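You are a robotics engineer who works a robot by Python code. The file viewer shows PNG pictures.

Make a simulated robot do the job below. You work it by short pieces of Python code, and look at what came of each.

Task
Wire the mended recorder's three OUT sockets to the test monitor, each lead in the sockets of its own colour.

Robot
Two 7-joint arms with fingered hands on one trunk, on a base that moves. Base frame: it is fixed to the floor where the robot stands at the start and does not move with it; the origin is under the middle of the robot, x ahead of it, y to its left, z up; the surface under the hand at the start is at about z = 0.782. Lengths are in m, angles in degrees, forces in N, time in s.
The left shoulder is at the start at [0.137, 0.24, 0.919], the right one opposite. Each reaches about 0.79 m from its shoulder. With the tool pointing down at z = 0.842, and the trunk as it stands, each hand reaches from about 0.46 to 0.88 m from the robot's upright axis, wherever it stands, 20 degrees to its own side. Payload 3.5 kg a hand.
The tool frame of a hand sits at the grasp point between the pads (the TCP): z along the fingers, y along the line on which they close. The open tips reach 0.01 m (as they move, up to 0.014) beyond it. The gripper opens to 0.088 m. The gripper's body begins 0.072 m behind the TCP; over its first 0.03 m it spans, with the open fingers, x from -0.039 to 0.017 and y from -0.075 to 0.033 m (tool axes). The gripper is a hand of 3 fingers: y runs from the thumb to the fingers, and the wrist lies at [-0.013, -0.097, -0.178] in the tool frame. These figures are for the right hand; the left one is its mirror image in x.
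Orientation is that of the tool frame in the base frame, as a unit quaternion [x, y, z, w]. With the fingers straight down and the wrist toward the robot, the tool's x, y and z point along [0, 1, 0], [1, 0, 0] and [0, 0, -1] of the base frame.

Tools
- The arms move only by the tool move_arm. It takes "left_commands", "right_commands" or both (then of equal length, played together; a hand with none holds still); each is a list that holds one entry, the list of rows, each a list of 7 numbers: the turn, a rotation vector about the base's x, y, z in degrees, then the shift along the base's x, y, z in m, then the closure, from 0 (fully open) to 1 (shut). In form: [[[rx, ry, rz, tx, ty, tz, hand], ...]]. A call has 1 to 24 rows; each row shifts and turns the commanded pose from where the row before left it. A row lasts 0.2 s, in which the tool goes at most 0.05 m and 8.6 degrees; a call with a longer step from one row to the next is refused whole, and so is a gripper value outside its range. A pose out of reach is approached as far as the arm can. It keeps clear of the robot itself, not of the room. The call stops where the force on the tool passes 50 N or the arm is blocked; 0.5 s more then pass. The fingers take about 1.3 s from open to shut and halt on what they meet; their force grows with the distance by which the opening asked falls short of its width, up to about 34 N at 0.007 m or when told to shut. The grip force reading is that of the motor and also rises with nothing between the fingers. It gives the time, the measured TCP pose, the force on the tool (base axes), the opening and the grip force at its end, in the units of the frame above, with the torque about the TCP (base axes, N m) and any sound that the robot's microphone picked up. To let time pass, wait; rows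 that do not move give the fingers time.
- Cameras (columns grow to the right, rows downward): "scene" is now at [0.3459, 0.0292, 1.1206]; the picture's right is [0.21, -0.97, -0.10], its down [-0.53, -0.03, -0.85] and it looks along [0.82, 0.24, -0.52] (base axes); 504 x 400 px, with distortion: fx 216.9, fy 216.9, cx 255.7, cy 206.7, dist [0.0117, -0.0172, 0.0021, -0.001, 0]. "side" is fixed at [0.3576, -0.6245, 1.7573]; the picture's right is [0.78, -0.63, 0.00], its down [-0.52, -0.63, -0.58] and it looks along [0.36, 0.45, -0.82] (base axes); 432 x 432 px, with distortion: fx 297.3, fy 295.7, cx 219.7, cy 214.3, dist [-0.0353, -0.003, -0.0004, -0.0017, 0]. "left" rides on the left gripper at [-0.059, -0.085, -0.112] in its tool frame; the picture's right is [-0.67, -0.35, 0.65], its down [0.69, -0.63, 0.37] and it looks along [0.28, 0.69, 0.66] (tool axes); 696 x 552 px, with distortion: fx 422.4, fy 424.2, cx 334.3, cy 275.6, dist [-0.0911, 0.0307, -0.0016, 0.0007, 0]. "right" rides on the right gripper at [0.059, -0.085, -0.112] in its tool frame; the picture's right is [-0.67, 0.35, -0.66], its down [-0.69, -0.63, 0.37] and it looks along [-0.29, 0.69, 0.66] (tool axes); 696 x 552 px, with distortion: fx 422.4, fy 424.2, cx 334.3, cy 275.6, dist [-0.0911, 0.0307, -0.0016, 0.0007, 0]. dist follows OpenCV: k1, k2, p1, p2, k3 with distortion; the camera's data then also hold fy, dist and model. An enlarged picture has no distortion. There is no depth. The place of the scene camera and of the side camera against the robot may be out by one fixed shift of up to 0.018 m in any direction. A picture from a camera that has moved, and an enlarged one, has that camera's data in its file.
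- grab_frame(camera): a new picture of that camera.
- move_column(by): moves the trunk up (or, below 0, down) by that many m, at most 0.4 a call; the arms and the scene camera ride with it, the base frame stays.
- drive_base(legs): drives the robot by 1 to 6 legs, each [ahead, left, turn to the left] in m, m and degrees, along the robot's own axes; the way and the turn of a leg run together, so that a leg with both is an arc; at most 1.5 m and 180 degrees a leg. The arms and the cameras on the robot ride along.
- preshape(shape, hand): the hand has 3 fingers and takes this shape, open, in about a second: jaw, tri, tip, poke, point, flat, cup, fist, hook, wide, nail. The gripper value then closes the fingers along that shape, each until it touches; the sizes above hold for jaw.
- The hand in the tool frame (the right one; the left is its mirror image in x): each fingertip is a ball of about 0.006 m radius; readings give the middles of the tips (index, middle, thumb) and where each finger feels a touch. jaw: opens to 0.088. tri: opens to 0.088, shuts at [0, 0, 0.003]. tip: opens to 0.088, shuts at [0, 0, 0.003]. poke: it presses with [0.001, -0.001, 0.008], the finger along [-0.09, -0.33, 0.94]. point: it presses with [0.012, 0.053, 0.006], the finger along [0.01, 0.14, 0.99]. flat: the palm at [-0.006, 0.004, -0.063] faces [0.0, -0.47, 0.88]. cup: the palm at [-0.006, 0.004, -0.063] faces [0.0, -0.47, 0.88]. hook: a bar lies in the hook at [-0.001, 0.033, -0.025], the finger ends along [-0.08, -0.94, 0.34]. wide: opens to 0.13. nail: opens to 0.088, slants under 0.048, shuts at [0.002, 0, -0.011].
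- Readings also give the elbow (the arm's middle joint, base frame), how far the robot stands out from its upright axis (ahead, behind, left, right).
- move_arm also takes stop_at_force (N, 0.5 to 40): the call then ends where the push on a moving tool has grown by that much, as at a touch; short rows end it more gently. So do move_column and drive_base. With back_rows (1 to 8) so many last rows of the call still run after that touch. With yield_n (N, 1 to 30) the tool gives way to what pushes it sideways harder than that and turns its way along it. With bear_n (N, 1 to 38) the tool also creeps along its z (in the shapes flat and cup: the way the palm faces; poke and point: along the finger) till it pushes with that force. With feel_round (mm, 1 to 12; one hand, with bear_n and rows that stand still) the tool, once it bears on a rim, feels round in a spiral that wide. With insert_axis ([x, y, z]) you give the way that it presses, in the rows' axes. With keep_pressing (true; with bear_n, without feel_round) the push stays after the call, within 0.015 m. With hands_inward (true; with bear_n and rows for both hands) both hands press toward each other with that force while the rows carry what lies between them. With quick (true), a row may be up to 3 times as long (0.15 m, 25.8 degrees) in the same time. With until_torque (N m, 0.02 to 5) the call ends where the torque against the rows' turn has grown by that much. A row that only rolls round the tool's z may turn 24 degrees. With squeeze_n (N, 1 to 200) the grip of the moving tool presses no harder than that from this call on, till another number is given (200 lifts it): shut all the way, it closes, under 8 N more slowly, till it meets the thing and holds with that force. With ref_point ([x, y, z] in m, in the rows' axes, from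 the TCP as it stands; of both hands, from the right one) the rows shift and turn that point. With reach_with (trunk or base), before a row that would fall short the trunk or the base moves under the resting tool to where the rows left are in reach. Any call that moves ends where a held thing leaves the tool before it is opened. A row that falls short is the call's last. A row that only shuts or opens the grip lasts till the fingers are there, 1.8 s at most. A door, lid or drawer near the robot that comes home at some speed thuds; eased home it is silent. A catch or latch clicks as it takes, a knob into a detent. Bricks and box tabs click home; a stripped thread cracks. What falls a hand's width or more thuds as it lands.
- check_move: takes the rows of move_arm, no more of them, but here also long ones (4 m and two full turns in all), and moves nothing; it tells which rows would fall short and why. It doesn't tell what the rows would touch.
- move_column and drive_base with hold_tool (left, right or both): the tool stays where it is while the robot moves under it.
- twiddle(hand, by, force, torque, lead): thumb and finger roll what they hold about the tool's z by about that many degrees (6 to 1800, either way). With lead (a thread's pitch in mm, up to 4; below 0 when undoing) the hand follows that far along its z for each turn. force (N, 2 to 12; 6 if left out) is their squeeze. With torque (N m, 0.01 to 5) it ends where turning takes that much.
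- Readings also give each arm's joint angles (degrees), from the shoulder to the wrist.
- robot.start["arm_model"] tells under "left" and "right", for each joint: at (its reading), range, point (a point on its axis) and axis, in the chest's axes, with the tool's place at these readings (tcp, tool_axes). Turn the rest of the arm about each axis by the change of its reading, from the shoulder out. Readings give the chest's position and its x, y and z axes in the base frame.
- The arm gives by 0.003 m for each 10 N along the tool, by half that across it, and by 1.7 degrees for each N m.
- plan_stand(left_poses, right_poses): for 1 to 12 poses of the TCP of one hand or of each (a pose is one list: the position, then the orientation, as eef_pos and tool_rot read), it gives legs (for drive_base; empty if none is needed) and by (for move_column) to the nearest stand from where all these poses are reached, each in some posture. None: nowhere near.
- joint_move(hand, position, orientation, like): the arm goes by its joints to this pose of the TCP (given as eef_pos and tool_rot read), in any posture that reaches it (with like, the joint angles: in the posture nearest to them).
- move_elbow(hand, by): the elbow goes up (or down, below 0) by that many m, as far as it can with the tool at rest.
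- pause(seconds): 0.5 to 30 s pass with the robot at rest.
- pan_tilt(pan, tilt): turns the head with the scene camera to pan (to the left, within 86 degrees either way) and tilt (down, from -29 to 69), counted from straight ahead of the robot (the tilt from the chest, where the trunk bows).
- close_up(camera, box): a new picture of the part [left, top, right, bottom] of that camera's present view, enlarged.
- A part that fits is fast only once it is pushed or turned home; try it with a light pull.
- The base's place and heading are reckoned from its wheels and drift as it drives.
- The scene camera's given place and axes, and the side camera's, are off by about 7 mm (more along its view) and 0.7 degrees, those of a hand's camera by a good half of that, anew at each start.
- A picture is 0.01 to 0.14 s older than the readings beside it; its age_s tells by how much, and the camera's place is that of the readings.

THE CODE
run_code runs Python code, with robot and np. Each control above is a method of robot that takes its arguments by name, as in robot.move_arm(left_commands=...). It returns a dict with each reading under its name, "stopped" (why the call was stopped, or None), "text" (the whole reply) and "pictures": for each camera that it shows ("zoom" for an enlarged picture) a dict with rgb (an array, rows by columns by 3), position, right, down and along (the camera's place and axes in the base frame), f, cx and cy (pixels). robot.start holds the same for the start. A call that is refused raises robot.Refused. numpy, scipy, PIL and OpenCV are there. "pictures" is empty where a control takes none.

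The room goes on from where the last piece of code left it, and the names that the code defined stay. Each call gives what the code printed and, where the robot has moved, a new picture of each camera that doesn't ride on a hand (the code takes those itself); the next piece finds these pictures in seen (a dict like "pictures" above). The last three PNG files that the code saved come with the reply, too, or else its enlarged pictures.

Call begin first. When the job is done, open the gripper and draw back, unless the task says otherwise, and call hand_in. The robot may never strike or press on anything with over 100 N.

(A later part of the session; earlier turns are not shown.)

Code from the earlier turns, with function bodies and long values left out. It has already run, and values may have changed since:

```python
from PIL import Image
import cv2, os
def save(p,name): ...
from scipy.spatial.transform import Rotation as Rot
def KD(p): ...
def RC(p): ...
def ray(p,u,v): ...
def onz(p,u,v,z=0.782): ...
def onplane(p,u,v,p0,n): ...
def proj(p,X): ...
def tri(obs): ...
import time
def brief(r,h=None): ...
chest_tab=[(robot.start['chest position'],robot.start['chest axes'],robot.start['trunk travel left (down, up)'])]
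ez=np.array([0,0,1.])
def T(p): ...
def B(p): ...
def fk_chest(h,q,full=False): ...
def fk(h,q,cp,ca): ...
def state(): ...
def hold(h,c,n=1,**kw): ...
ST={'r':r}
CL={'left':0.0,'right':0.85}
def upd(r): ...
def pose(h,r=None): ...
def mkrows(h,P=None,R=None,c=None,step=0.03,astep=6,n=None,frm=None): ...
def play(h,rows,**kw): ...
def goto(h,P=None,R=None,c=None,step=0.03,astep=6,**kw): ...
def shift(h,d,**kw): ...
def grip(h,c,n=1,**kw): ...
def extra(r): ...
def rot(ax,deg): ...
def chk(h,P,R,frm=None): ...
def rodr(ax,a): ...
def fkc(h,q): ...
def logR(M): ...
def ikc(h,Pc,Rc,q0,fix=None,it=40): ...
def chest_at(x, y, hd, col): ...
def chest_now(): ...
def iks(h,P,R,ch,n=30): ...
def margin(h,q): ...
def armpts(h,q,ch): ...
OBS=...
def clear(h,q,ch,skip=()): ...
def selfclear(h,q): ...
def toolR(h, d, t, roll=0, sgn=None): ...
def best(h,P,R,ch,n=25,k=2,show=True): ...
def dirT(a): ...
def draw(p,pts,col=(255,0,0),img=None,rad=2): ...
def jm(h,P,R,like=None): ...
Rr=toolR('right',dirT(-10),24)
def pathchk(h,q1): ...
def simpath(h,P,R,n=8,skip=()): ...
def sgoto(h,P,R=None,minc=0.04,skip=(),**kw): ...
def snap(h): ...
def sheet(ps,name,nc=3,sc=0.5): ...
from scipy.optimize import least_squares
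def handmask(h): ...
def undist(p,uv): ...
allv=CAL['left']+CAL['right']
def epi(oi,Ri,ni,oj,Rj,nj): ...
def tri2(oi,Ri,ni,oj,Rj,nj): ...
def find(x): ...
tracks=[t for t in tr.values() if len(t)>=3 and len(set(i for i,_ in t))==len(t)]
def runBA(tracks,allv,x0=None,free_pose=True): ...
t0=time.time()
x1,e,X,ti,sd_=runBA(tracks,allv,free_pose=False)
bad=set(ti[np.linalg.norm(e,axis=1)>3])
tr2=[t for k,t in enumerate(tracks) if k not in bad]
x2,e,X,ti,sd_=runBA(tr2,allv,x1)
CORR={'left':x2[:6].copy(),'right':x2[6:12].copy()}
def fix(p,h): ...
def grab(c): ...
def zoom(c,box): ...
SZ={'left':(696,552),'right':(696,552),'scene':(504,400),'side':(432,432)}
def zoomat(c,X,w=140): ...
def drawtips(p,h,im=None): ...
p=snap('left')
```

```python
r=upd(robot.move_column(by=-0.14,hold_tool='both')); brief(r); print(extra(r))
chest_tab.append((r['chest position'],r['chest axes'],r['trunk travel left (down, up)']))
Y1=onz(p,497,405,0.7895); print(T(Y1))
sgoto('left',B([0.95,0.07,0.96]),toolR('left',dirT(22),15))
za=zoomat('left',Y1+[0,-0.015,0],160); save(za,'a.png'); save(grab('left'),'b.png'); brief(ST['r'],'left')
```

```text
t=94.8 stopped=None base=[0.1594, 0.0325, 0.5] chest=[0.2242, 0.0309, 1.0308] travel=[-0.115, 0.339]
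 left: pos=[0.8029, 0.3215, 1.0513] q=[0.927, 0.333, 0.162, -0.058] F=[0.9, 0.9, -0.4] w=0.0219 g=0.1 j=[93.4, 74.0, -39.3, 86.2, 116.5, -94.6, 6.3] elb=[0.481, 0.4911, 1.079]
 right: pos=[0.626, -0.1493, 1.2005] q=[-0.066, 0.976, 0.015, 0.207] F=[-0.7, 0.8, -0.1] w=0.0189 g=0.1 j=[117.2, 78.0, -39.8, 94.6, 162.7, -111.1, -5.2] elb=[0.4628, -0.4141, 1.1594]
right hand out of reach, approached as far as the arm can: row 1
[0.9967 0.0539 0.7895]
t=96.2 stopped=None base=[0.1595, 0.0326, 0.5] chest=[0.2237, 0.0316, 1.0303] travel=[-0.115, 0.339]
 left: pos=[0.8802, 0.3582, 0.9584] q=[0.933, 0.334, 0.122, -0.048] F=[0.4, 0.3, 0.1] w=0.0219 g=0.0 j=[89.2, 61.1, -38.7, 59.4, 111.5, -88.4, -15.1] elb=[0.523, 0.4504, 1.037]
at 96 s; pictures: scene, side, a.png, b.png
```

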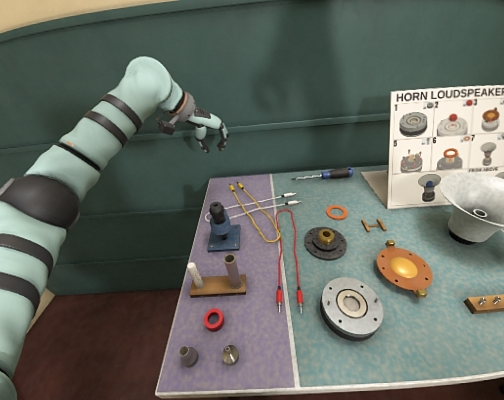

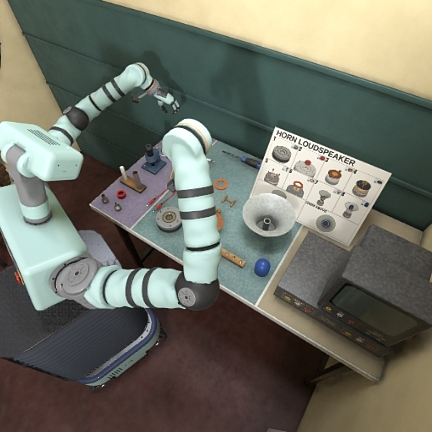

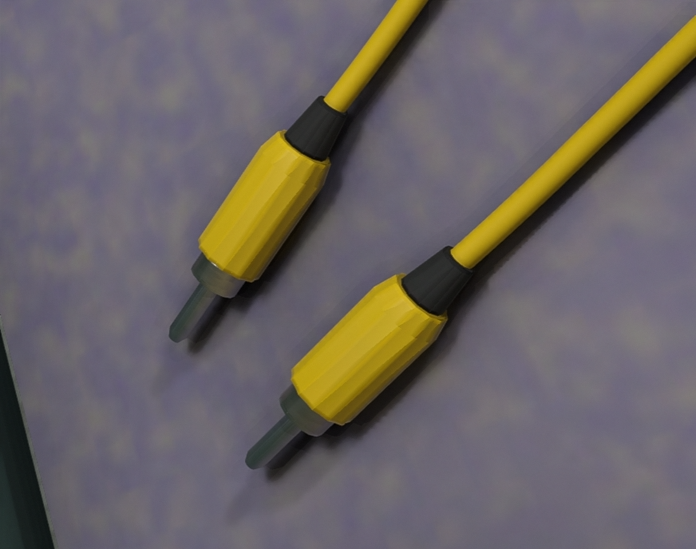

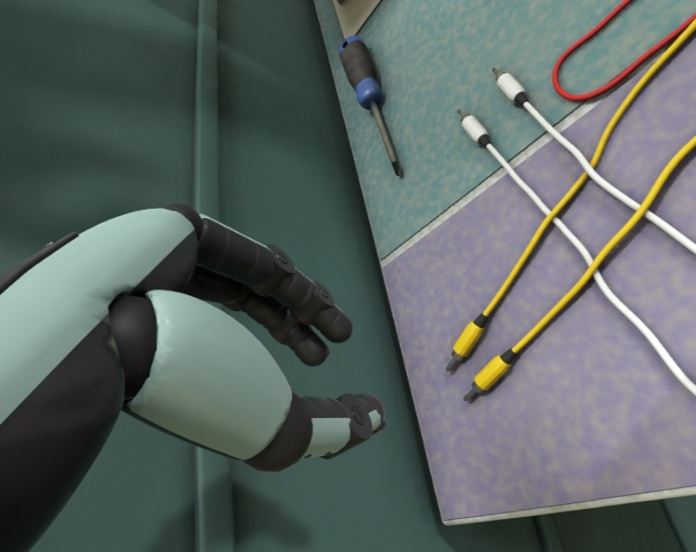

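```python
pts=[onz(za,*a,0.7895) for a in [(249,465),(299,416),(317,399),(424,295),(461,257)]]
print([T(x) for x in pts]); print([round(np.linalg.norm(x-pts[0]),4) for x in pts])
d=pts[0]-pts[-1]; d/=np.linalg.norm(d); print(np.degrees(np.arctan2(T(d)[1],T(d)[0])))
dist=np.linalg.norm(pts[2]-za['position']); print(dist, za['f'],'body dia',np.hypot(343-291,424-373)*dist/za['f'],'pin',17*dist/za['f'],'cord',25*dist/za['f'],'collar',np.hypot(322-280,437-397)*dist/za['f'])
print(T(onz(za,172,338,0.7895)),T(onz(za,335,104,0.7895)))
PROF=[(0,0.0008),(0.0012,0.0016),(0.0125,0.0016),(0.0125,0.0046),(0.017,0.0046),(0.017,0.0062),(0.036,0.0062),(0.041,0.0052),(0.041,0.0042),(0.050,0.0028)]
def drawplug(p,tip,d,im=None,col=(255,0,255),prof=None):
    im=np.ascontiguousarray(p['rgb'].copy()) if im is None else im
    d=d/np.linalg.norm(d); w=np.cross(d,tip-p['position']); w/=np.linalg.norm(w); w2=np.cross(d,w); prof=prof or PROF
    for sg in (1,-1):
        uv=proj(p,[tip-d*s+sg*w*rr for s,rr in prof]); cv2.polylines(im,[np.round(uv*16).astype(np.int32)],False,col,1,cv2.LINE_AA,4)
    for s,rr in [prof[3],prof[5],prof[7],prof[9]]:
        uv=proj(p,[tip-d*s+rr*(w*np.cos(a)+w2*np.sin(a)) for a in np.linspace(0,2*np.pi,24)]); cv2.polylines(im,[np.round(uv*16).astype(np.int32)],True,col,1,cv2.LINE_AA,4)
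    return im
Image.fromarray(drawplug(za,pts[0],d)).save('a.png')
```

```text
[array([1.0203, 0.0635, 0.7895]), array([1.008 , 0.0588, 0.7895]), array([1.0038, 0.0572, 0.7895]), array([0.9794, 0.048 , 0.7895]), array([0.9713, 0.0448, 0.7895])]
[np.float64(0.0), np.float64(0.0132), np.float64(0.0177), np.float64(0.0437), np.float64(0.0524)]
20.910167756998582
0.3129198378828528 1750.7 body dia 0.013018593272068077 pin 0.0030385772799500187 cord 0.004468495999926498 collar 0.010366910719829476
[1.0283 0.0389 0.7895] [0.9827 0.0136 0.7895]
at 96 s; pictures: a.png
```

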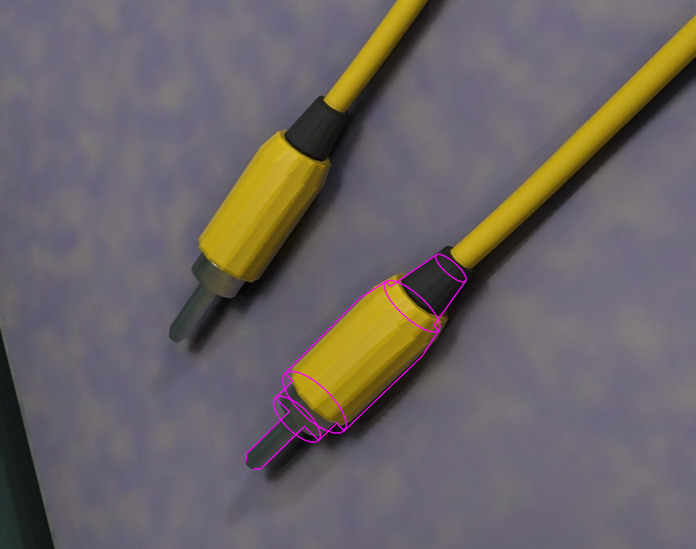

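```python
PROF=[(0,0.0008),(0.0012,0.0016),(0.014,0.0016),(0.014,0.0046),(0.0192,0.0046),(0.0192,0.0063),(0.039,0.0063),(0.043,0.0054),(0.043,0.0044),(0.0525,0.003)]
tipY=pts[0].copy(); dY=d.copy(); dY[2]=0
OBS['press']=([0.735,0.02,0.78],[0.825,0.09,0.91])
def grasp_pose(h,tip,d,t,roll,s=0.0325,zoff=0.0):
    R=toolR(h,d,t,roll); sg=1 if h=='left' else -1
    tips=np.array([[-0.0046*sg,0.0118,0.0031],[0.0093*sg,0.0121,0.0028],[0,-0.0125,0.0024]])
    c=np.array([0.0024*sg,0,0.0028]); P=tip-d*s-R@c
    return P,R,tips
Pg,Rg,tips=grasp_pose('left',tipY,dY,20,-3)
low=min((Pg+tips@Rg.T)[:,2])-0.006; Pg[2]+=0.783-low
print(T(Pg),(Pg+tips@Rg.T)[:,2]-0.7895)
print(simpath('left',Pg,Rg,skip=('table',)), chk('left',Pg,Rg))
sgoto('left',Pg+[0,0,0.035],Rg,minc=0.015,skip=('table',),step=0.02)
goto('left',Pg+[0,0,0.035],Rg)
p=snap('left'); za=zoomat('left',Pg+[0,0,0.01],260); Image.fromarray(drawtips(za,'left',drawplug(za,tipY,dY))).save('a.png'); brief(ST['r'],'left')
save(zoomat('scene',Pg+[0,0,0.05],110),'b.png'); save(zoomat('side',Pg+[0,0,0.05],100),'c.png')
```

```text
[0.9869 0.0508 0.7929] [-0.0005  0.0045  0.0005]
((np.float64(0.003), 'press', 15), 45, array([ 77.,  48., -37.,  47.,  98., -62., -39.])) every row is in reach
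left fingertips at the last pose, as now bent (base frame): [[0.934, 0.333, 0.787], [0.944, 0.342, 0.793], [0.916, 0.363, 0.788]]
NOT MOVED ((np.float64(0.006), 'press', 15), 47, array([ 79.,  50., -37.,  49.,  99., -66., -35.])) every row is in reach
t=98.1 stopped=None base=[0.1594, 0.0326, 0.5] chest=[0.2236, 0.0314, 1.0303] travel=[-0.115, 0.339]
 left: pos=[0.9259, 0.3483, 0.8256] q=[0.926, 0.333, 0.173, -0.031] F=[0.5, -0.3, 0.4] w=0.0219 g=0.0 j=[78.1, 50.9, -36.4, 51.3, 98.1, -65.7, -33.6] elb=[0.53, 0.4238, 0.9682]
at 98 s; pictures: scene, side, a.png, b.png, c.png
```

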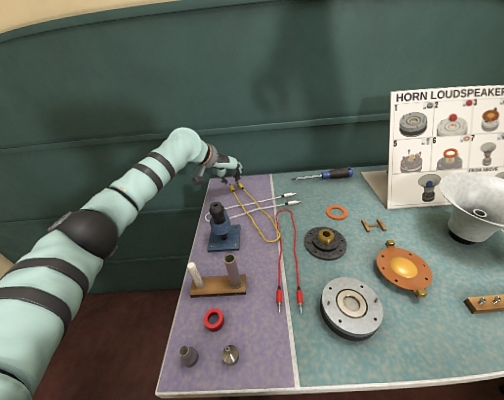

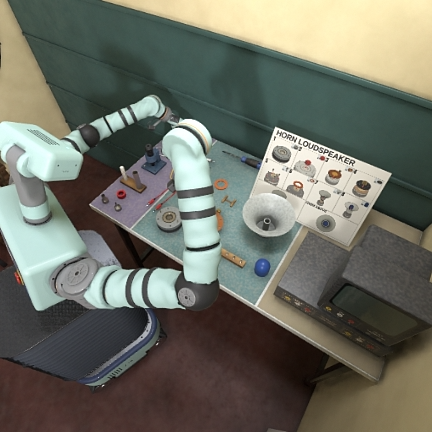

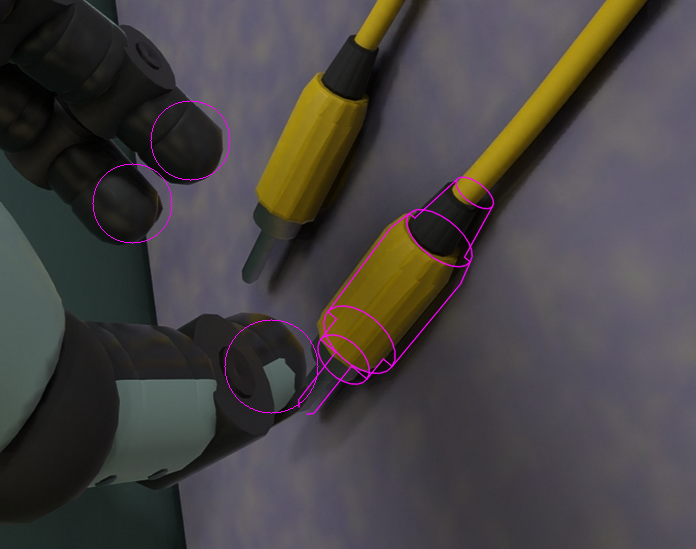

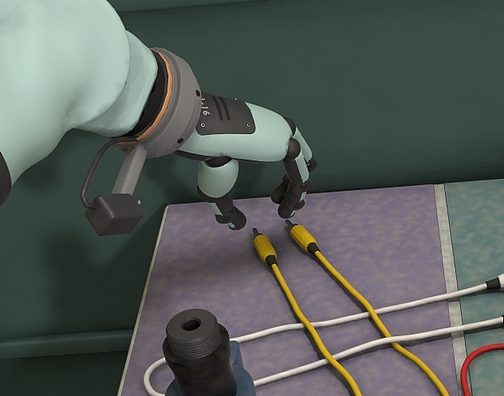

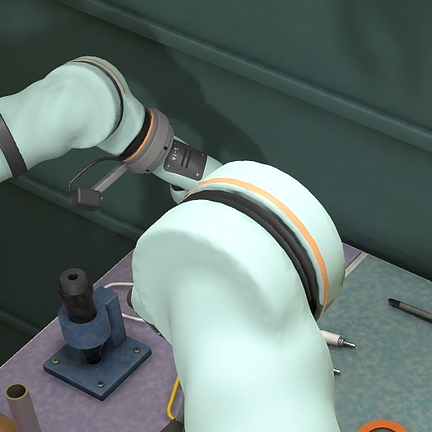

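```python
a0=proj(za,tipY-dY*0.03); dd=onz(za,a0[0]-7,a0[1]-3,0.7895)-(tipY-dY*0.03); print(dd)
tipY=tipY+dd; Pg=Pg+dd
OBS['press']=([0.735,0.02,0.78],[0.81,0.075,0.91])
goto('left',Pg+[0,0,0.012],Rg,step=0.01)
goto('left',Pg+[0,0,0.012],Rg)
za=zoomat('left',Pg+[0,0,0.003],220); Image.fromarray(drawtips(za,'left',drawplug(za,tipY,dY))).save('a.png')
print(pose('left')[0]-Pg)
r=shift('left',[0,0,-0.016],step=0.002,stop_at_force=2.5); print(r['text']); print(pose('left')[0]-Pg)
za=zoomat('left',Pg,220); Image.fromarray(drawtips(za,'left',drawplug(za,tipY,dY))).save('b.png')
save(zoomat('scene',Pg+[0,0,0.01],84),'c.png')
```

```text
[ 0.0016 -0.0004  0.    ]
[-0.0008  0.0003  0.0116]
STOPPED stopped in row 7 (left hand): the force on the tool changed by as much as was asked; the commanded pose now lies on the row's line, as far along as the tool got
clock: 101.5
left_eef_pos: [0.9269, 0.3488, 0.794]
left_tool_rot: [0.929, 0.329, 0.169, -0.034]
left_wrist_force: [0.4, -0.4, 0.3]
left_moment: [0.01, 0.02, 0.03]
left_width: 0.0214
left_grip_force: 0.1
left_shape: jaw
left_fingertips: [[-0.0044, 0.0178, 0.0032], [0.0088, 0.0167, 0.0029], [0.0, -0.018, 0.0032]]
left_joint angles: [76.4, 48.3, -36.0, 47.8, 97.4, -63.3, -37.9]
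left_elbow: [0.5303, 0.4112, 0.9547]
right_eef_pos: [0.626, -0.1492, 1.1985]
right_tool_rot: [-0.066, 0.976, 0.014, 0.206]
right_wrist_force: [-0.7, 0.1, -0.2]
right_moment: [0.01, -0.03, 0.03]
right_width: 0.0189
right_grip_force: 0.0
right_shape: jaw
right_fingertips: [[0.0045, 0.0138, 0.0026], [-0.0097, 0.015, 0.003], [-0.0002, -0.0157, 0.0018]]
right_joint angles: [117.0, 78.1, -39.8, 94.7, 162.6, -111.0, -5.3]
right_elbow: [0.4625, -0.4155, 1.1604]
left joints allow a turn about the tool's z of: [10.0, -140.0]
trunk travel left (down, up): [-0.118, 0.336]
robot x, y, heading: [0.1594, 0.0326, 0.5]
stands out: [0.803, 0.258, 0.455, 0.522]
chest position: [0.2235, 0.0314, 1.0303]
chest axes: [[0.9547, 0.005, -0.2975], [-0.0053, 1.0, 0.0], [0.2975, 0.0016, 0.9547]]
head pan, tilt: [18.0, 25.0]
stopped in row 7 (left hand): the force on the tool changed by as much as was asked; the commanded pose now lies on the row's line, as far along as the tool got
[ 0.0012 -0.0008  0.0011]
at 102 s; pictures: scene, side, a.png, b.png, c.png
```

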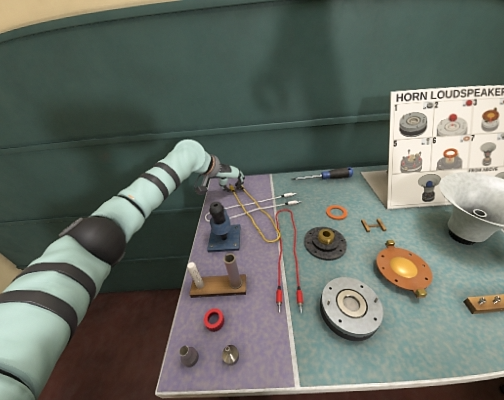

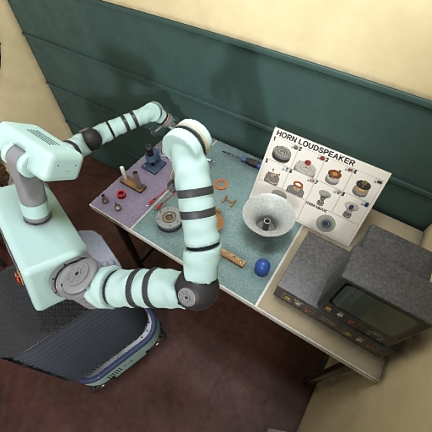

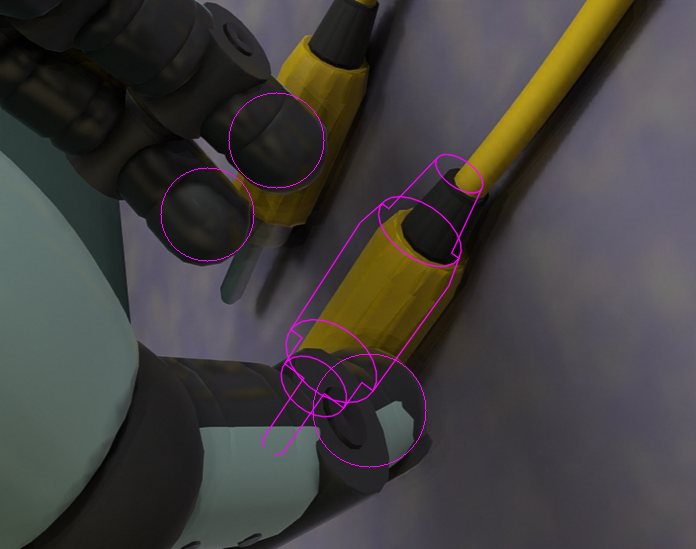

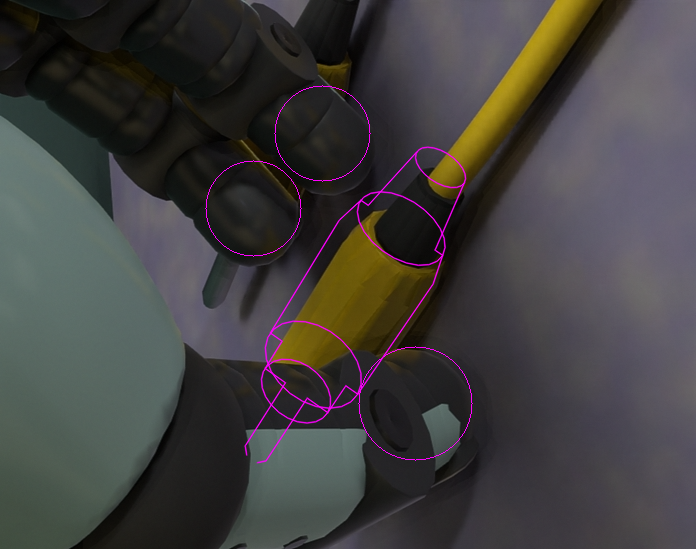

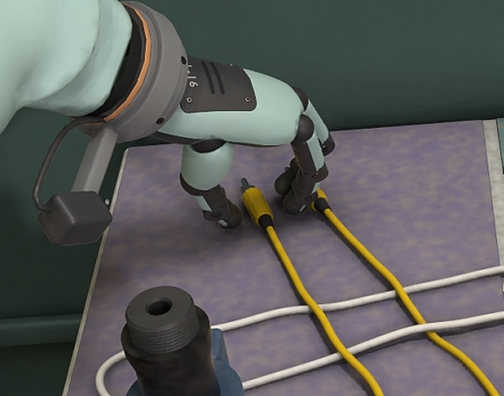

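```python
P,R=pose('left'); tw=P+np.array(ST['r']['left_fingertips'])@R.T; zc=tw[:,2].min()+0.0003; print(tw[:,2])
for zz in (zc,zc-0.001,zc-0.002):
    e=onz(za,442,184,zz); tip=e+dY*0.0525; n=np.cross(ez,dY)
    print([(round(-(x-tip)@dY,4),round((x-tip)@n,4)) for x in tw])
    if zz==zc: Image.fromarray(drawplug(za,tip,dY)).save('a.png')
```

```text
[0.7904 0.795  0.7901]
[(np.float64(0.0385), np.float64(-0.0219)), (np.float64(0.0262), np.float64(-0.0206)), (np.float64(0.0343), np.float64(0.014))]
[(np.float64(0.0395), np.float64(-0.0209)), (np.float64(0.0271), np.float64(-0.0196)), (np.float64(0.0352), np.float64(0.015))]
[(np.float64(0.0404), np.float64(-0.0199)), (np.float64(0.0281), np.float64(-0.0186)), (np.float64(0.0361), np.float64(0.0159))]
at 102 s; pictures: a.png
```

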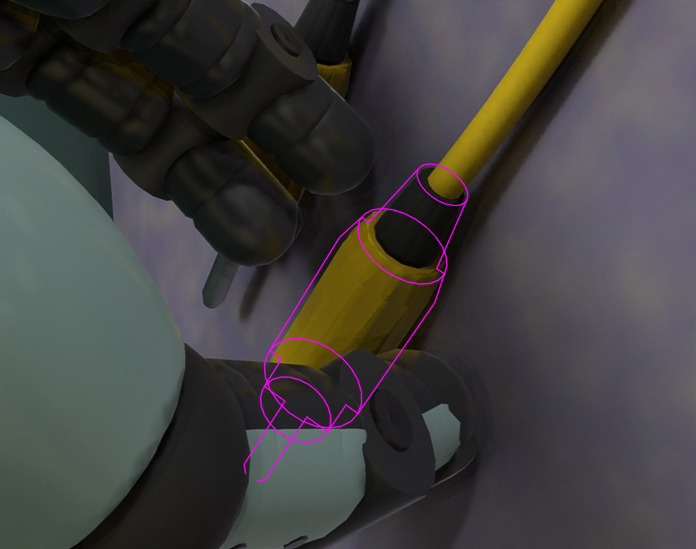

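```python
n=np.cross(ez,dY)
shift('left',[0,0,0.001])
shift('left',n*0.0025+dY*0.001)
z0=pose('left')[0][2]
r=shift('left',[0,0,-0.007],step=0.001,stop_at_force=2.5); brief(r,'left'); print(pose('left')[0]-Pg, pose('left')[0][2]-z0)
za=zoomat('left',Pg,220); 
save(za,'a.png')
save(zoomat('scene',Pg+[0,0,0.01],50),'c.png')
```

```text
STOPPED stopped in row 4 (left hand): the force on the tool changed by as much as was asked; the commanded pose now lies on the row's line, as far along as the tool got
t=103.6 stopped=stopped in row 4 (left hand): the force on the tool changed by as much as was asked; the commanded pose now lies on the row's line, as far along as the tool got base=[0.1594, 0.0326, 0.5] chest=[0.2234, 0.0314, 1.0303] travel=[-0.118, 0.336]
 left: pos=[0.9251, 0.3538, 0.7938] q=[0.929, 0.328, 0.169, -0.035] F=[0.3, 0.0, 0.3] w=0.0218 g=0.1 j=[76.1, 48.6, -35.7, 48.0, 97.7, -63.4, -38.2] elb=[0.5334, 0.4155, 0.9555]
[-0.0006  0.0042  0.0009] -0.000200000000000089
at 104 s; pictures: scene, side, a.png, c.png
```

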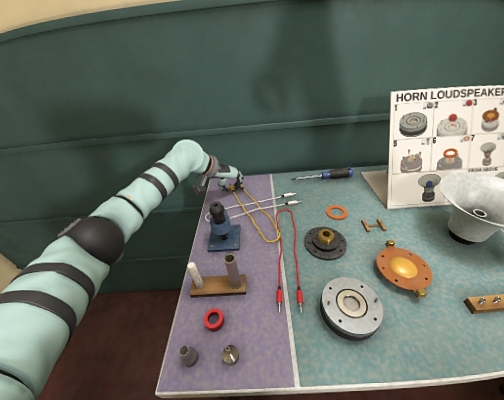

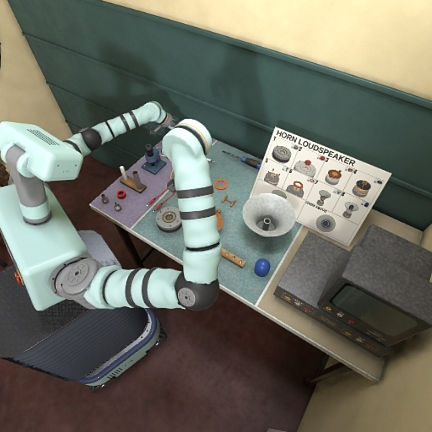

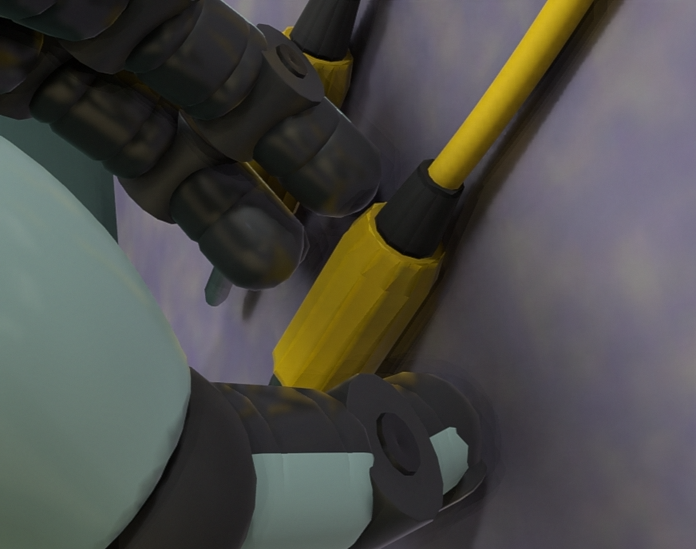

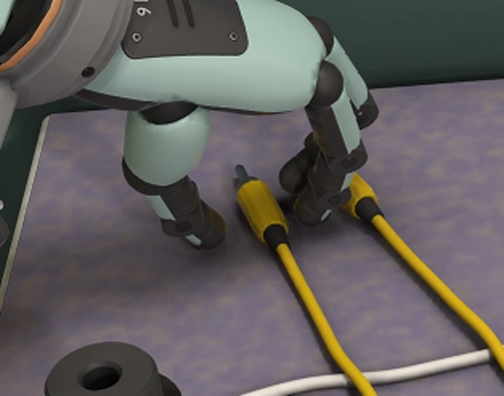

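```python
r=grip('left',1.0,squeeze_n=15); print(r['text'])
za=zoomat('left',pose('left')[0],220); save(za,'a.png')
r=shift('left',[0,0,0.02],step=0.005); brief(r,'left'); print(extra(r), r['left_fingertips'])
zb=zoomat('left',pose('left')[0],220); save(zb,'b.png')
save(zoomat('scene',pose('left')[0],50),'c.png')
```

```text
clock: 104.3
left_eef_pos: [0.9252, 0.3531, 0.7945]
left_tool_rot: [0.928, 0.33, 0.17, -0.034]
left_wrist_force: [0.4, -1.7, 2.2]
left_mean force: [-0.02, -0.19, 0.92]
left_moment: [0.03, 0.01, 0.02]
left_width: 0.0052
left_grip_force: 0.0
left_shape: jaw
left_fingertips: [[-0.0052, 0.0087, 0.0042], [0.0092, 0.0091, 0.0031], [-0.0003, -0.0111, 0.0031]]
left_touch: [[-0.0064, 0.006, 0.006], [0.0077, 0.0056, 0.0061], [-0.0004, -0.0052, 0.0046]]
left_joint angles: [76.1, 48.6, -35.6, 48.0, 97.7, -63.4, -38.2]
left_elbow: [0.5334, 0.4155, 0.9555]
right_eef_pos: [0.6259, -0.1483, 1.1991]
right_tool_rot: [-0.066, 0.976, 0.014, 0.206]
right_wrist_force: [-0.7, -0.6, -0.3]
right_mean force: [-0.34, 0.06, 0.01]
right_moment: [-0.01, -0.03, 0.0]
right_width: 0.0189
right_grip_force: 0.1
right_shape: jaw
right_fingertips: [[0.0045, 0.0138, 0.0026], [-0.0097, 0.015, 0.003], [-0.0002, -0.0157, 0.0018]]
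right_joint angles: [117.0, 78.1, -39.8, 94.7, 162.6, -111.0, -5.3]
right_elbow: [0.4625, -0.4155, 1.1604]
left joints allow a turn about the tool's z of: [10.0, -140.0]
trunk travel left (down, up): [-0.118, 0.336]
robot x, y, heading: [0.1595, 0.0325, 0.5]
stands out: [0.799, 0.258, 0.457, 0.522]
chest position: [0.2233, 0.0311, 1.0304]
chest axes: [[0.9548, 0.005, -0.2972], [-0.0052, 1.0, 0.0002], [0.2972, 0.0013, 0.9548]]
head pan, tilt: [18.0, 25.0]
t=105.6 stopped=None base=[0.1594, 0.0326, 0.5] chest=[0.2234, 0.0314, 1.0304] travel=[-0.118, 0.336]
 left: pos=[0.9267, 0.3525, 0.8132] q=[0.928, 0.33, 0.17, -0.034] F=[1.1, -1.2, -1.0] w=0.0026 g=15.2 j=[77.6, 49.6, -35.5, 49.0, 98.2, -65.8, -36.1] elb=[0.5312, 0.4185, 0.9643]
left joints allow a turn about the tool's z of: [10.0, -140.0] [[-0.0033, 0.0071, 0.0039], [0.0099, 0.0064, 0.0021], [0.001, -0.0076, 0.0024]]
at 106 s; pictures: scene, side, a.png, b.png, c.png
```

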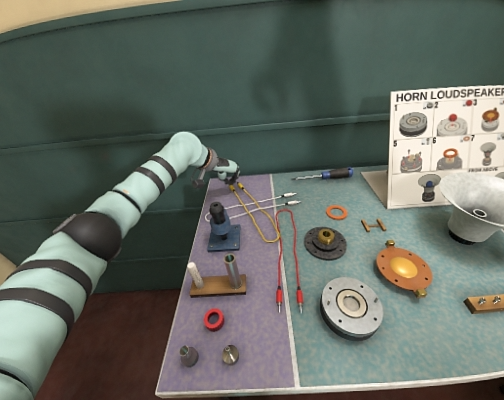

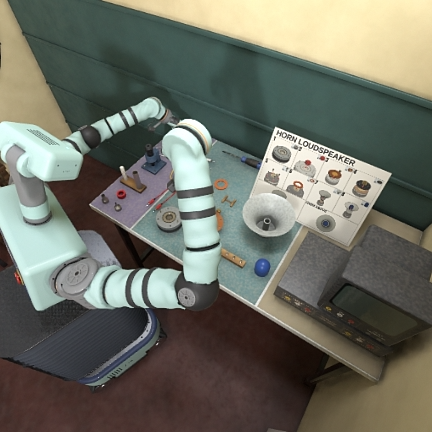

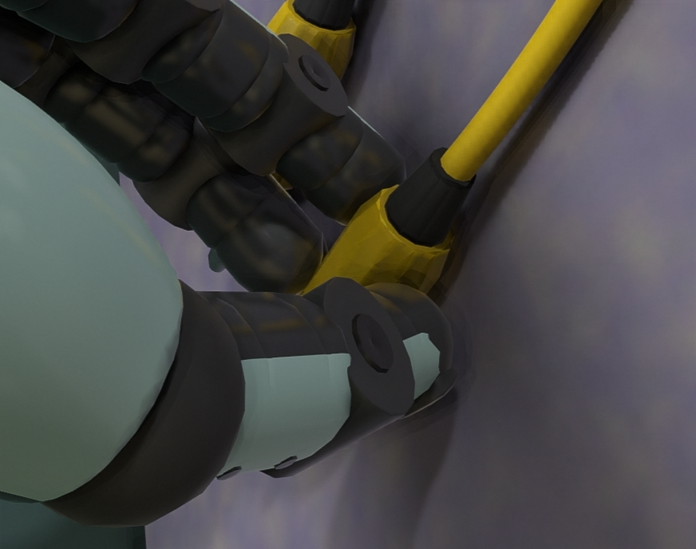

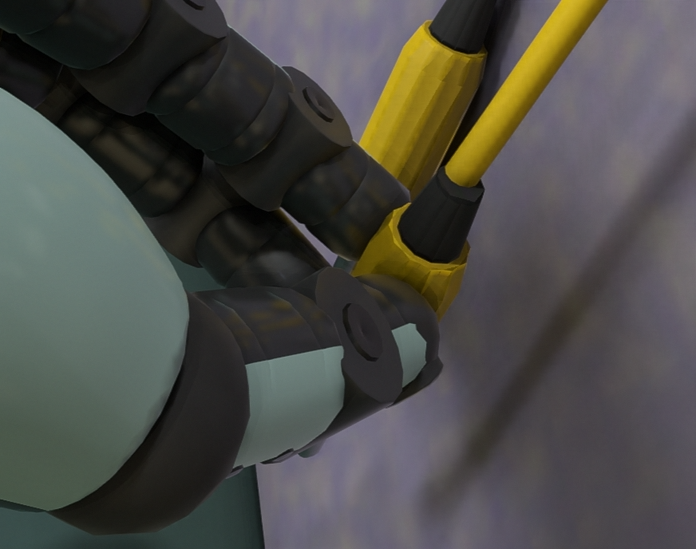

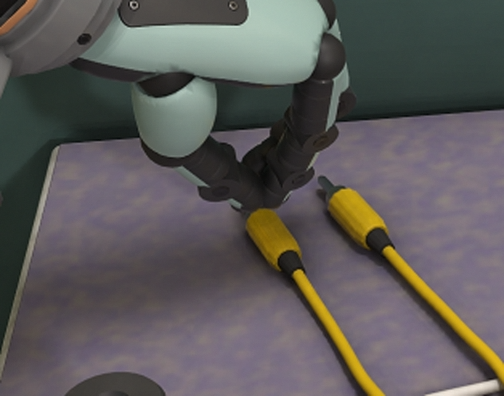

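```python
shift('left',[0,0,0.04],step=0.02)
r=upd(robot.preshape(shape='nail',hand='left')); CL['left']=0.0; print(r['left_width'],r['left_fingertips'])
for c in (0.6,0.74,0.85):
    r=grip('left',c,n=3); print(c,r['left_width'],r['left_fingertips'])
r=grip('left',0.74,n=3)
Rn=toolR('left',dY,0)
sgoto('left',tipY-dY*0.03+[0,0,0.05],Rn,minc=0.015,skip=('table',),step=0.02)
brief(ST['r'],'left')
za=zoomat('left',tipY-dY*0.03+[0,0,0.025],280); Image.fromarray(drawtips(za,'left')).save('a.png')
save(zoomat('scene',pose('left')[0],70),'c.png')
```

```text
0.0829 [[-0.0011, 0.0482, 0.0016], [0.0067, -0.0049, -0.0367], [0.0002, -0.045, 0.0032]]
0.6 0.0354 [[-0.0003, 0.024, -0.0107], [0.0069, -0.0028, -0.0404], [-0.0003, -0.024, -0.0112]]
0.74 0.0229 [[-0.0018, 0.0181, -0.0103], [0.0063, -0.0026, -0.0391], [-0.0007, -0.0177, -0.0121]]
0.85 0.0139 [[-0.0027, 0.0127, -0.0104], [0.0063, -0.0026, -0.0391], [-0.0015, -0.0141, -0.0124]]
goto err left 0.0056 9.5
left hand out of reach, approached as far as the arm can: row 3 (row 3: the arm is stretched; short by 0.004 m and 4.0 degrees) | left joints allow a turn about the tool's z of: [0.0, 0.0]
t=114.9 stopped=None base=[0.1594, 0.0326, 0.5] chest=[0.2235, 0.0316, 1.0308] travel=[-0.118, 0.336]
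 left: pos=[0.9305, 0.3538, 0.8451] q=[0.94, 0.331, 0.081, -0.015] F=[-0.2, -0.4, 0.7] w=0.0223 g=0.1 j=[98.2, 38.0, -33.8, 5.7, 108.4, -80.0, -51.3] elb=[0.5753, 0.3363, 1.0408]
at 115 s; pictures: scene, side, a.png, c.png
```

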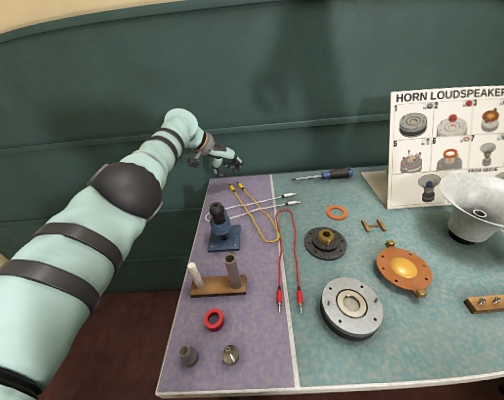

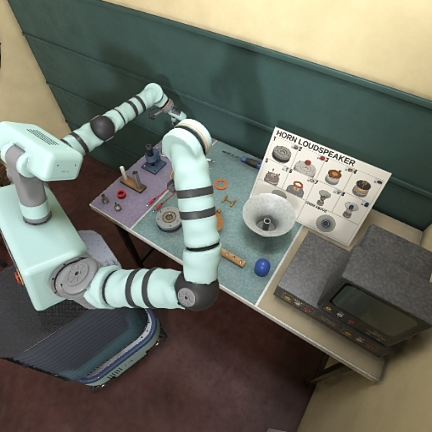

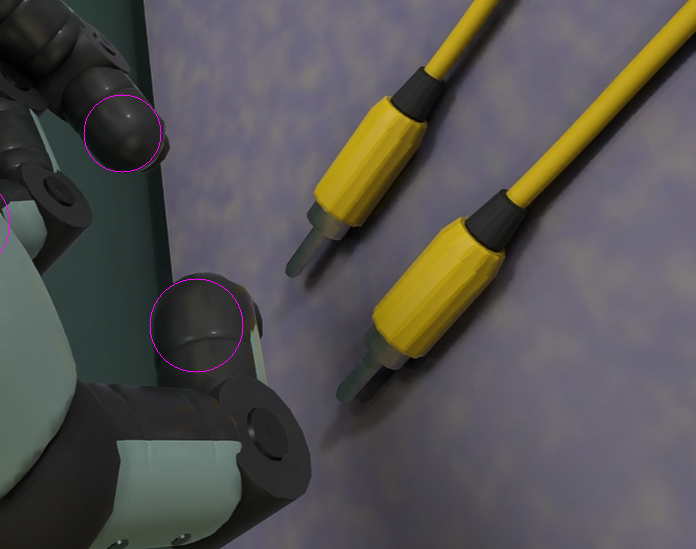

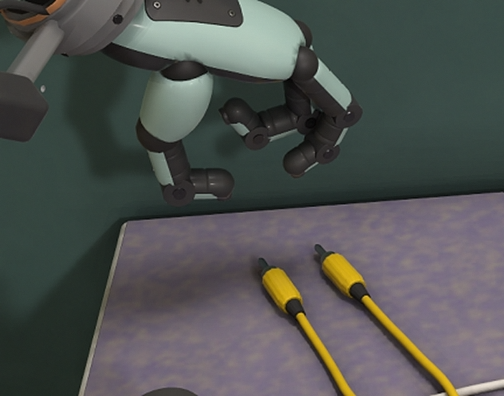

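```python
sgoto('left',pose('left')[0]+B([-0.03,0,0.04]),toolR('left',dY,12),minc=0.015,skip=('table',))
r=upd(robot.preshape(shape='jaw',hand='left')); CL['left']=0.0
r=upd(robot.move_column(by=-0.075,hold_tool='left')); brief(r); print(extra(r))
chest_tab.append((r['chest position'],r['chest axes'],r['trunk travel left (down, up)']))
grip('left',0.75,n=2)
print(simpath('left',tipY-dY*0.03+[0,0,0.005],Rn,skip=('table',)),chk('left',tipY-dY*0.03+[0,0,0.005],Rn))
```

```text
t=118.8 stopped=None base=[0.1594, 0.0325, 0.5] chest=[0.2644, 0.0308, 0.9391] travel=[-0.043, 0.411]
 left: pos=[0.8979, 0.3433, 0.8864] q=[0.938, 0.33, 0.099, -0.036] F=[0.3, -0.2, 1.1] w=0.0815 g=0.0 j=[95.9, 63.4, -31.4, 64.2, 113.5, -97.7, -6.8] elb=[0.5568, 0.4485, 0.9358]
 right: pos=[0.6588, -0.1489, 1.085] q=[-0.064, 0.983, 0.018, 0.169] F=[0.2, 1.2, -0.2] w=0.0189 g=0.0 j=[118.1, 76.3, -30.8, 96.3, 164.1, -118.2, 4.3] elb=[0.5183, -0.4096, 1.0378]
the right hand was carried 0.032 m aside
((np.float64(0.015), 'tube', 3), 24, array([101.,  49., -31.,  26., 115., -97., -27.])) every row is in reach
left fingertips at the last pose, as now bent (base frame): [[0.935, 0.339, 0.791], [0.948, 0.346, 0.791], [0.921, 0.365, 0.792]]
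at 121 s; pictures: scene, side
```

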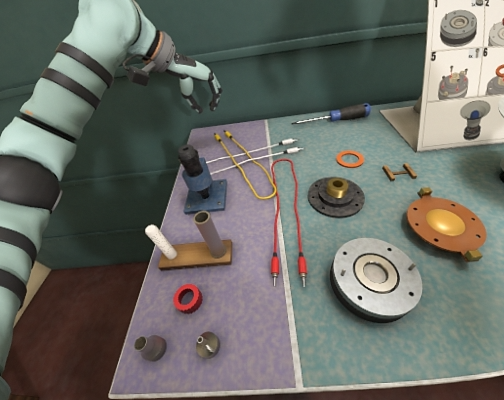

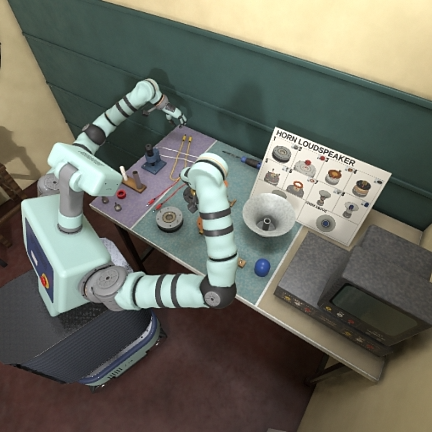

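```python
OBS['tube']=([0.625,0.0,0.78],[0.66,0.10,0.89])
ZP=0.7885
tip=onz(za,341,398,ZP); end=onz(za,517,198,ZP); dY=(tip-end)/np.linalg.norm(tip-end); print(T(tip),np.linalg.norm(tip-end),np.degrees(np.arctan2(*T(dY)[[1,0]])))
Rn=toolR('left',dY,0)
Pg=tip-dY*0.033; Pg[2]=0.793
r=sgoto('left',Pg+[0,0,0.02],Rn,minc=0.012,skip=('table',),step=0.02)
brief(ST['r'],'left')
za=zoomat('left',Pg+[0,0,0.008],240); Image.fromarray(drawtips(za,'left',drawplug(za,tip,dY))).save('a.png')
```

```text
[1.0218 0.0647 0.7885] 0.052360036669639516 25.081436467779785
t=122.9 stopped=None base=[0.1594, 0.0326, 0.5] chest=[0.2641, 0.031, 0.9381] travel=[-0.043, 0.411]
 left: pos=[0.9286, 0.353, 0.8121] q=[0.931, 0.365, 0.002, 0.0] F=[-0.8, -0.7, 0.0] w=0.0223 g=0.1 j=[98.1, 53.2, -31.2, 38.3, 114.1, -96.8, -16.6] elb=[0.5876, 0.4055, 0.9271]
at 123 s; pictures: scene, side, a.png
```

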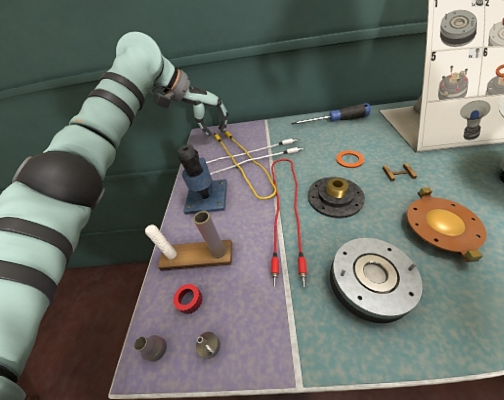

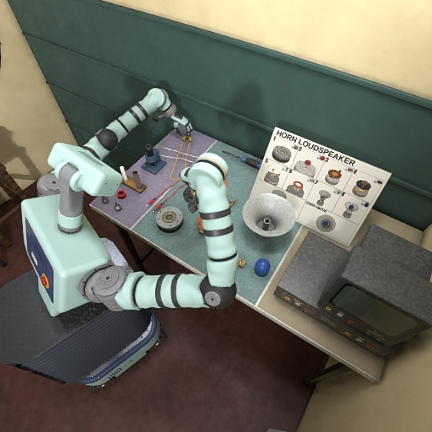

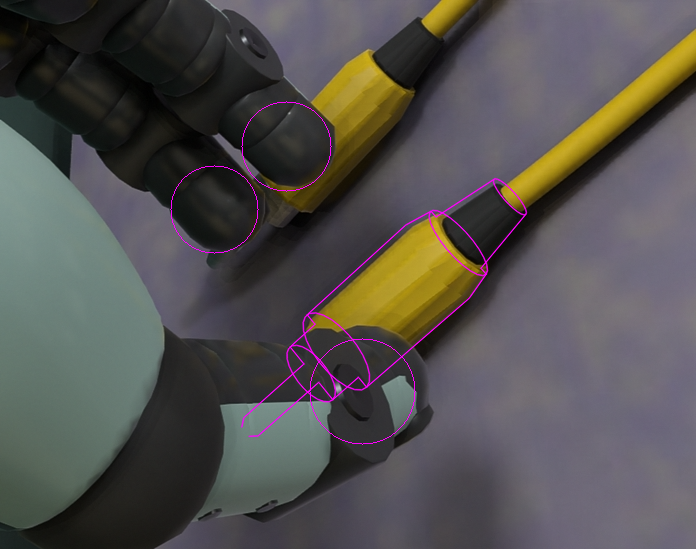

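```python
shift('left',np.cross(ez,dY)*0.001+[0,0,-0.012],step=0.006)
r=shift('left',[0,0,-0.012],step=0.0015,stop_at_force=2.5); brief(r,'left')
r=grip('left',0.75,n=3,bear_n=3); brief(r,'left'); print(r.get('left_touch'),extra(r))
r=grip('left',1.0,n=4,squeeze_n=6,bear_n=3); brief(r,'left'); print(r['left_fingertips'],r.get('left_touch'),extra(r))
za=zoomat('left',pose('left')[0],220); save(za,'a.png')
save(zoomat('scene',pose('left')[0],50),'c.png')
```

```text
STOPPED stopped in row 7 (left hand): the force on the tool changed by as much as was asked; the commanded pose now lies on the row's line, as far along as the tool got
t=125.7 stopped=stopped in row 7 (left hand): the force on the tool changed by as much as was asked; the commanded pose now lies on the row's line, as far along as the tool got base=[0.1594, 0.0326, 0.5] chest=[0.264, 0.031, 0.938] travel=[-0.044, 0.41]
 left: pos=[0.9285, 0.3528, 0.7948] q=[0.931, 0.365, 0.002, 0.0] F=[-0.8, 0.1, 0.1] w=0.0222 g=0.1 j=[95.5, 53.1, -30.7, 40.0, 113.4, -94.8, -17.4] elb=[0.5874, 0.4118, 0.9159]
t=126.5 stopped=None base=[0.1594, 0.0326, 0.5] chest=[0.2636, 0.0309, 0.9381] travel=[-0.044, 0.41]
 left: pos=[0.9281, 0.3533, 0.7948] q=[0.931, 0.365, 0.003, 0.001] F=[-0.1, 0.1, 3.3] w=0.0223 g=0.0 j=[95.3, 53.1, -30.6, 40.3, 113.3, -94.6, -17.4] elb=[0.5839, 0.4099, 0.9119]
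[None, [0.0087, 0.0294, 0.0004], None] left joints allow a turn about the tool's z of: [10.0, -130.0]
t=128.9 stopped=None base=[0.1594, 0.0326, 0.5] chest=[0.2636, 0.0307, 0.9381] travel=[-0.044, 0.41]
 left: pos=[0.9288, 0.3525, 0.7932] q=[0.931, 0.365, 0.002, 0.0] F=[-0.3, -1.4, 3.1] w=0.0085 g=5.7 j=[95.3, 53.0, -30.7, 40.0, 113.2, -94.6, -17.6] elb=[0.5863, 0.4111, 0.9127]
[[-0.0059, 0.0081, 0.0028], [0.0089, 0.008, 0.0028], [0.0, -0.0115, 0.0023]] [[-0.0048, 0.0047, 0.0045], [0.009, 0.0036, 0.0042], [0.0, -0.0069, 0.0033]] left joints allow a turn about the tool's z of: [10.0, -130.0]
at 129 s; pictures: scene, side, a.png, c.png
```

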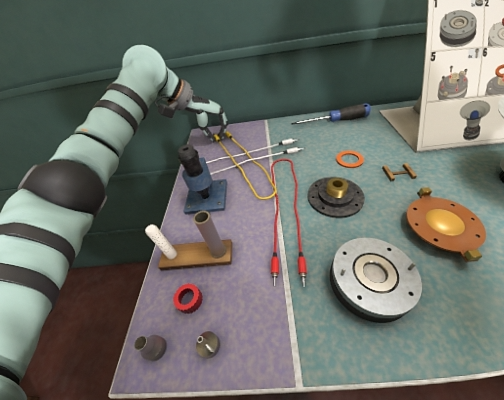

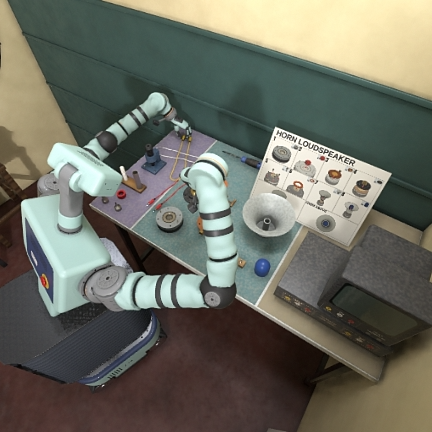

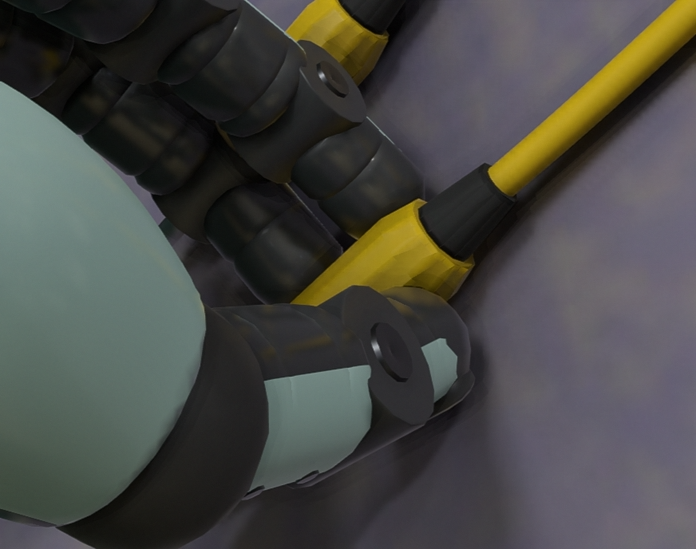

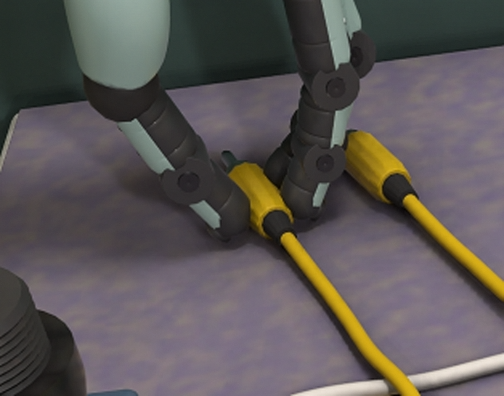

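```python
def tinfo(h):
    r=ST['r']; print('  w',r[h+'_width'],'g',r[h+'_grip_force'],'tips',r[h+'_fingertips'],'touch',r.get(h+'_touch'),'F',r.get(h+'_mean force',r[h+'_wrist_force']),'|',extra(r))
r=shift('left',[0,0,0.02],step=0.005); tinfo('left')
upd(robot.pause(seconds=3)); tinfo('left')
za=zoomat('left',pose('left')[0],220); save(za,'a.png')
save(zoomat('scene',pose('left')[0],50),'c.png')
```

```text
w 0.0085 g 6.2 tips [[-0.0059, 0.0081, 0.0028], [0.0089, 0.008, 0.0028], [0.0, -0.0115, 0.0023]] touch [[-0.0048, 0.0044, 0.0037], [0.0089, 0.0041, 0.0039], [-0.0001, -0.0069, 0.0032]] F [-0.5, 0.3, -0.7] | left joints allow a turn about the tool's z of: [0.0, -130.0]
  w 0.008 g 6.0 tips [[-0.0059, 0.0081, 0.0028], [0.0089, 0.008, 0.0028], [0.0, -0.0115, 0.0023]] touch [[-0.0054, 0.0047, 0.004], [0.0086, 0.0034, 0.0031], [0.0004, -0.0072, 0.0036]] F [0.06, -0.03, -0.22] |
at 133 s; pictures: scene, side, a.png, c.png
```

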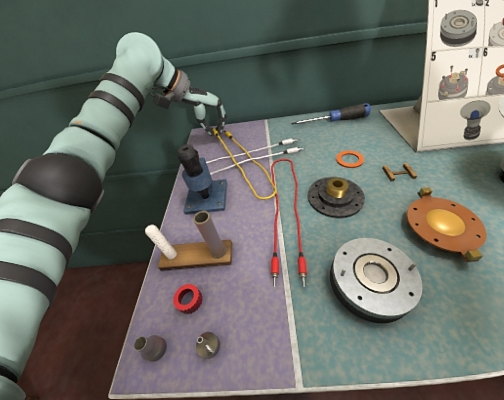

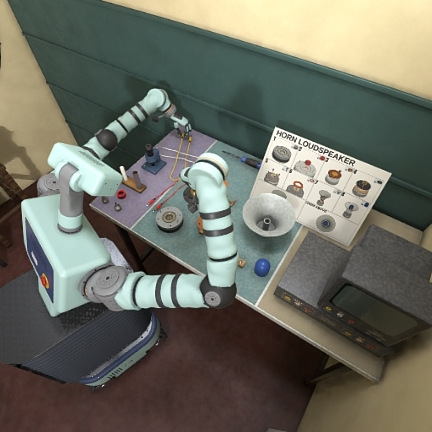

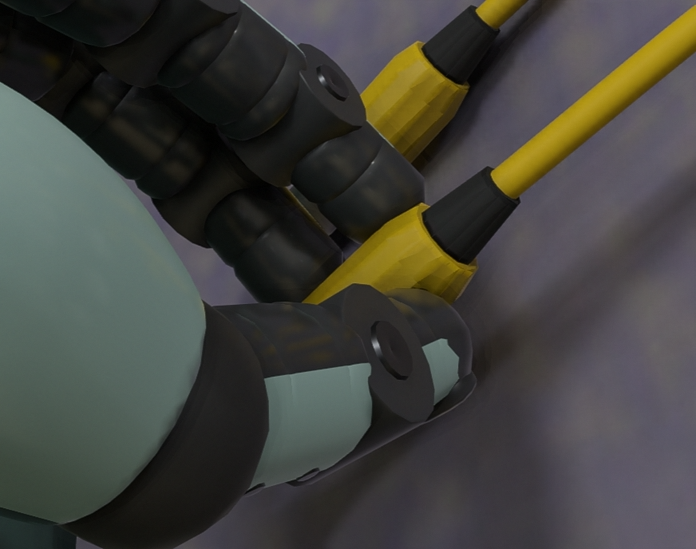

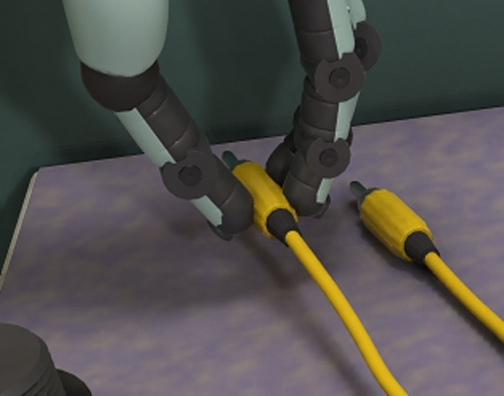

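```python
grip('left',1.0,n=3,squeeze_n=10); tinfo('left')
uv=proj(grab('left'),pose('left')[0]); BOXL=[uv[0]-110,uv[1]-87,uv[0]+110,uv[1]+87]
za=zoom('left',BOXL)
upd(robot.pause(seconds=12)); tinfo('left')
zb=zoom('left',BOXL); sheet([za,zb],'a.png',2,0.9)
print(np.abs(za['rgb'].astype(int)-zb['rgb']).mean())
```

```text
w 0.0056 g 9.9 tips [[-0.0059, 0.0081, 0.0028], [0.0089, 0.008, 0.0028], [-0.0005, -0.0094, 0.0022]] touch [[-0.0049, 0.004, 0.0034], [0.0093, 0.0034, 0.0056], [0.001, -0.0059, 0.0039]] F [-0.02, 0.0, -0.12] | left joints allow a turn about the tool's z of: [0.0, -130.0]
  w 0.0055 g 9.7 tips [[-0.0059, 0.0081, 0.0028], [0.0089, 0.008, 0.0028], [-0.0009, -0.0099, 0.0019]] touch [[-0.0052, 0.0041, 0.0044], [0.0088, 0.0038, 0.0049], [-0.0008, -0.006, 0.0044]] F [0.07, 0.03, -0.12] | 
3.3703014537054483
at 146 s; pictures: scene, side, a.png
```

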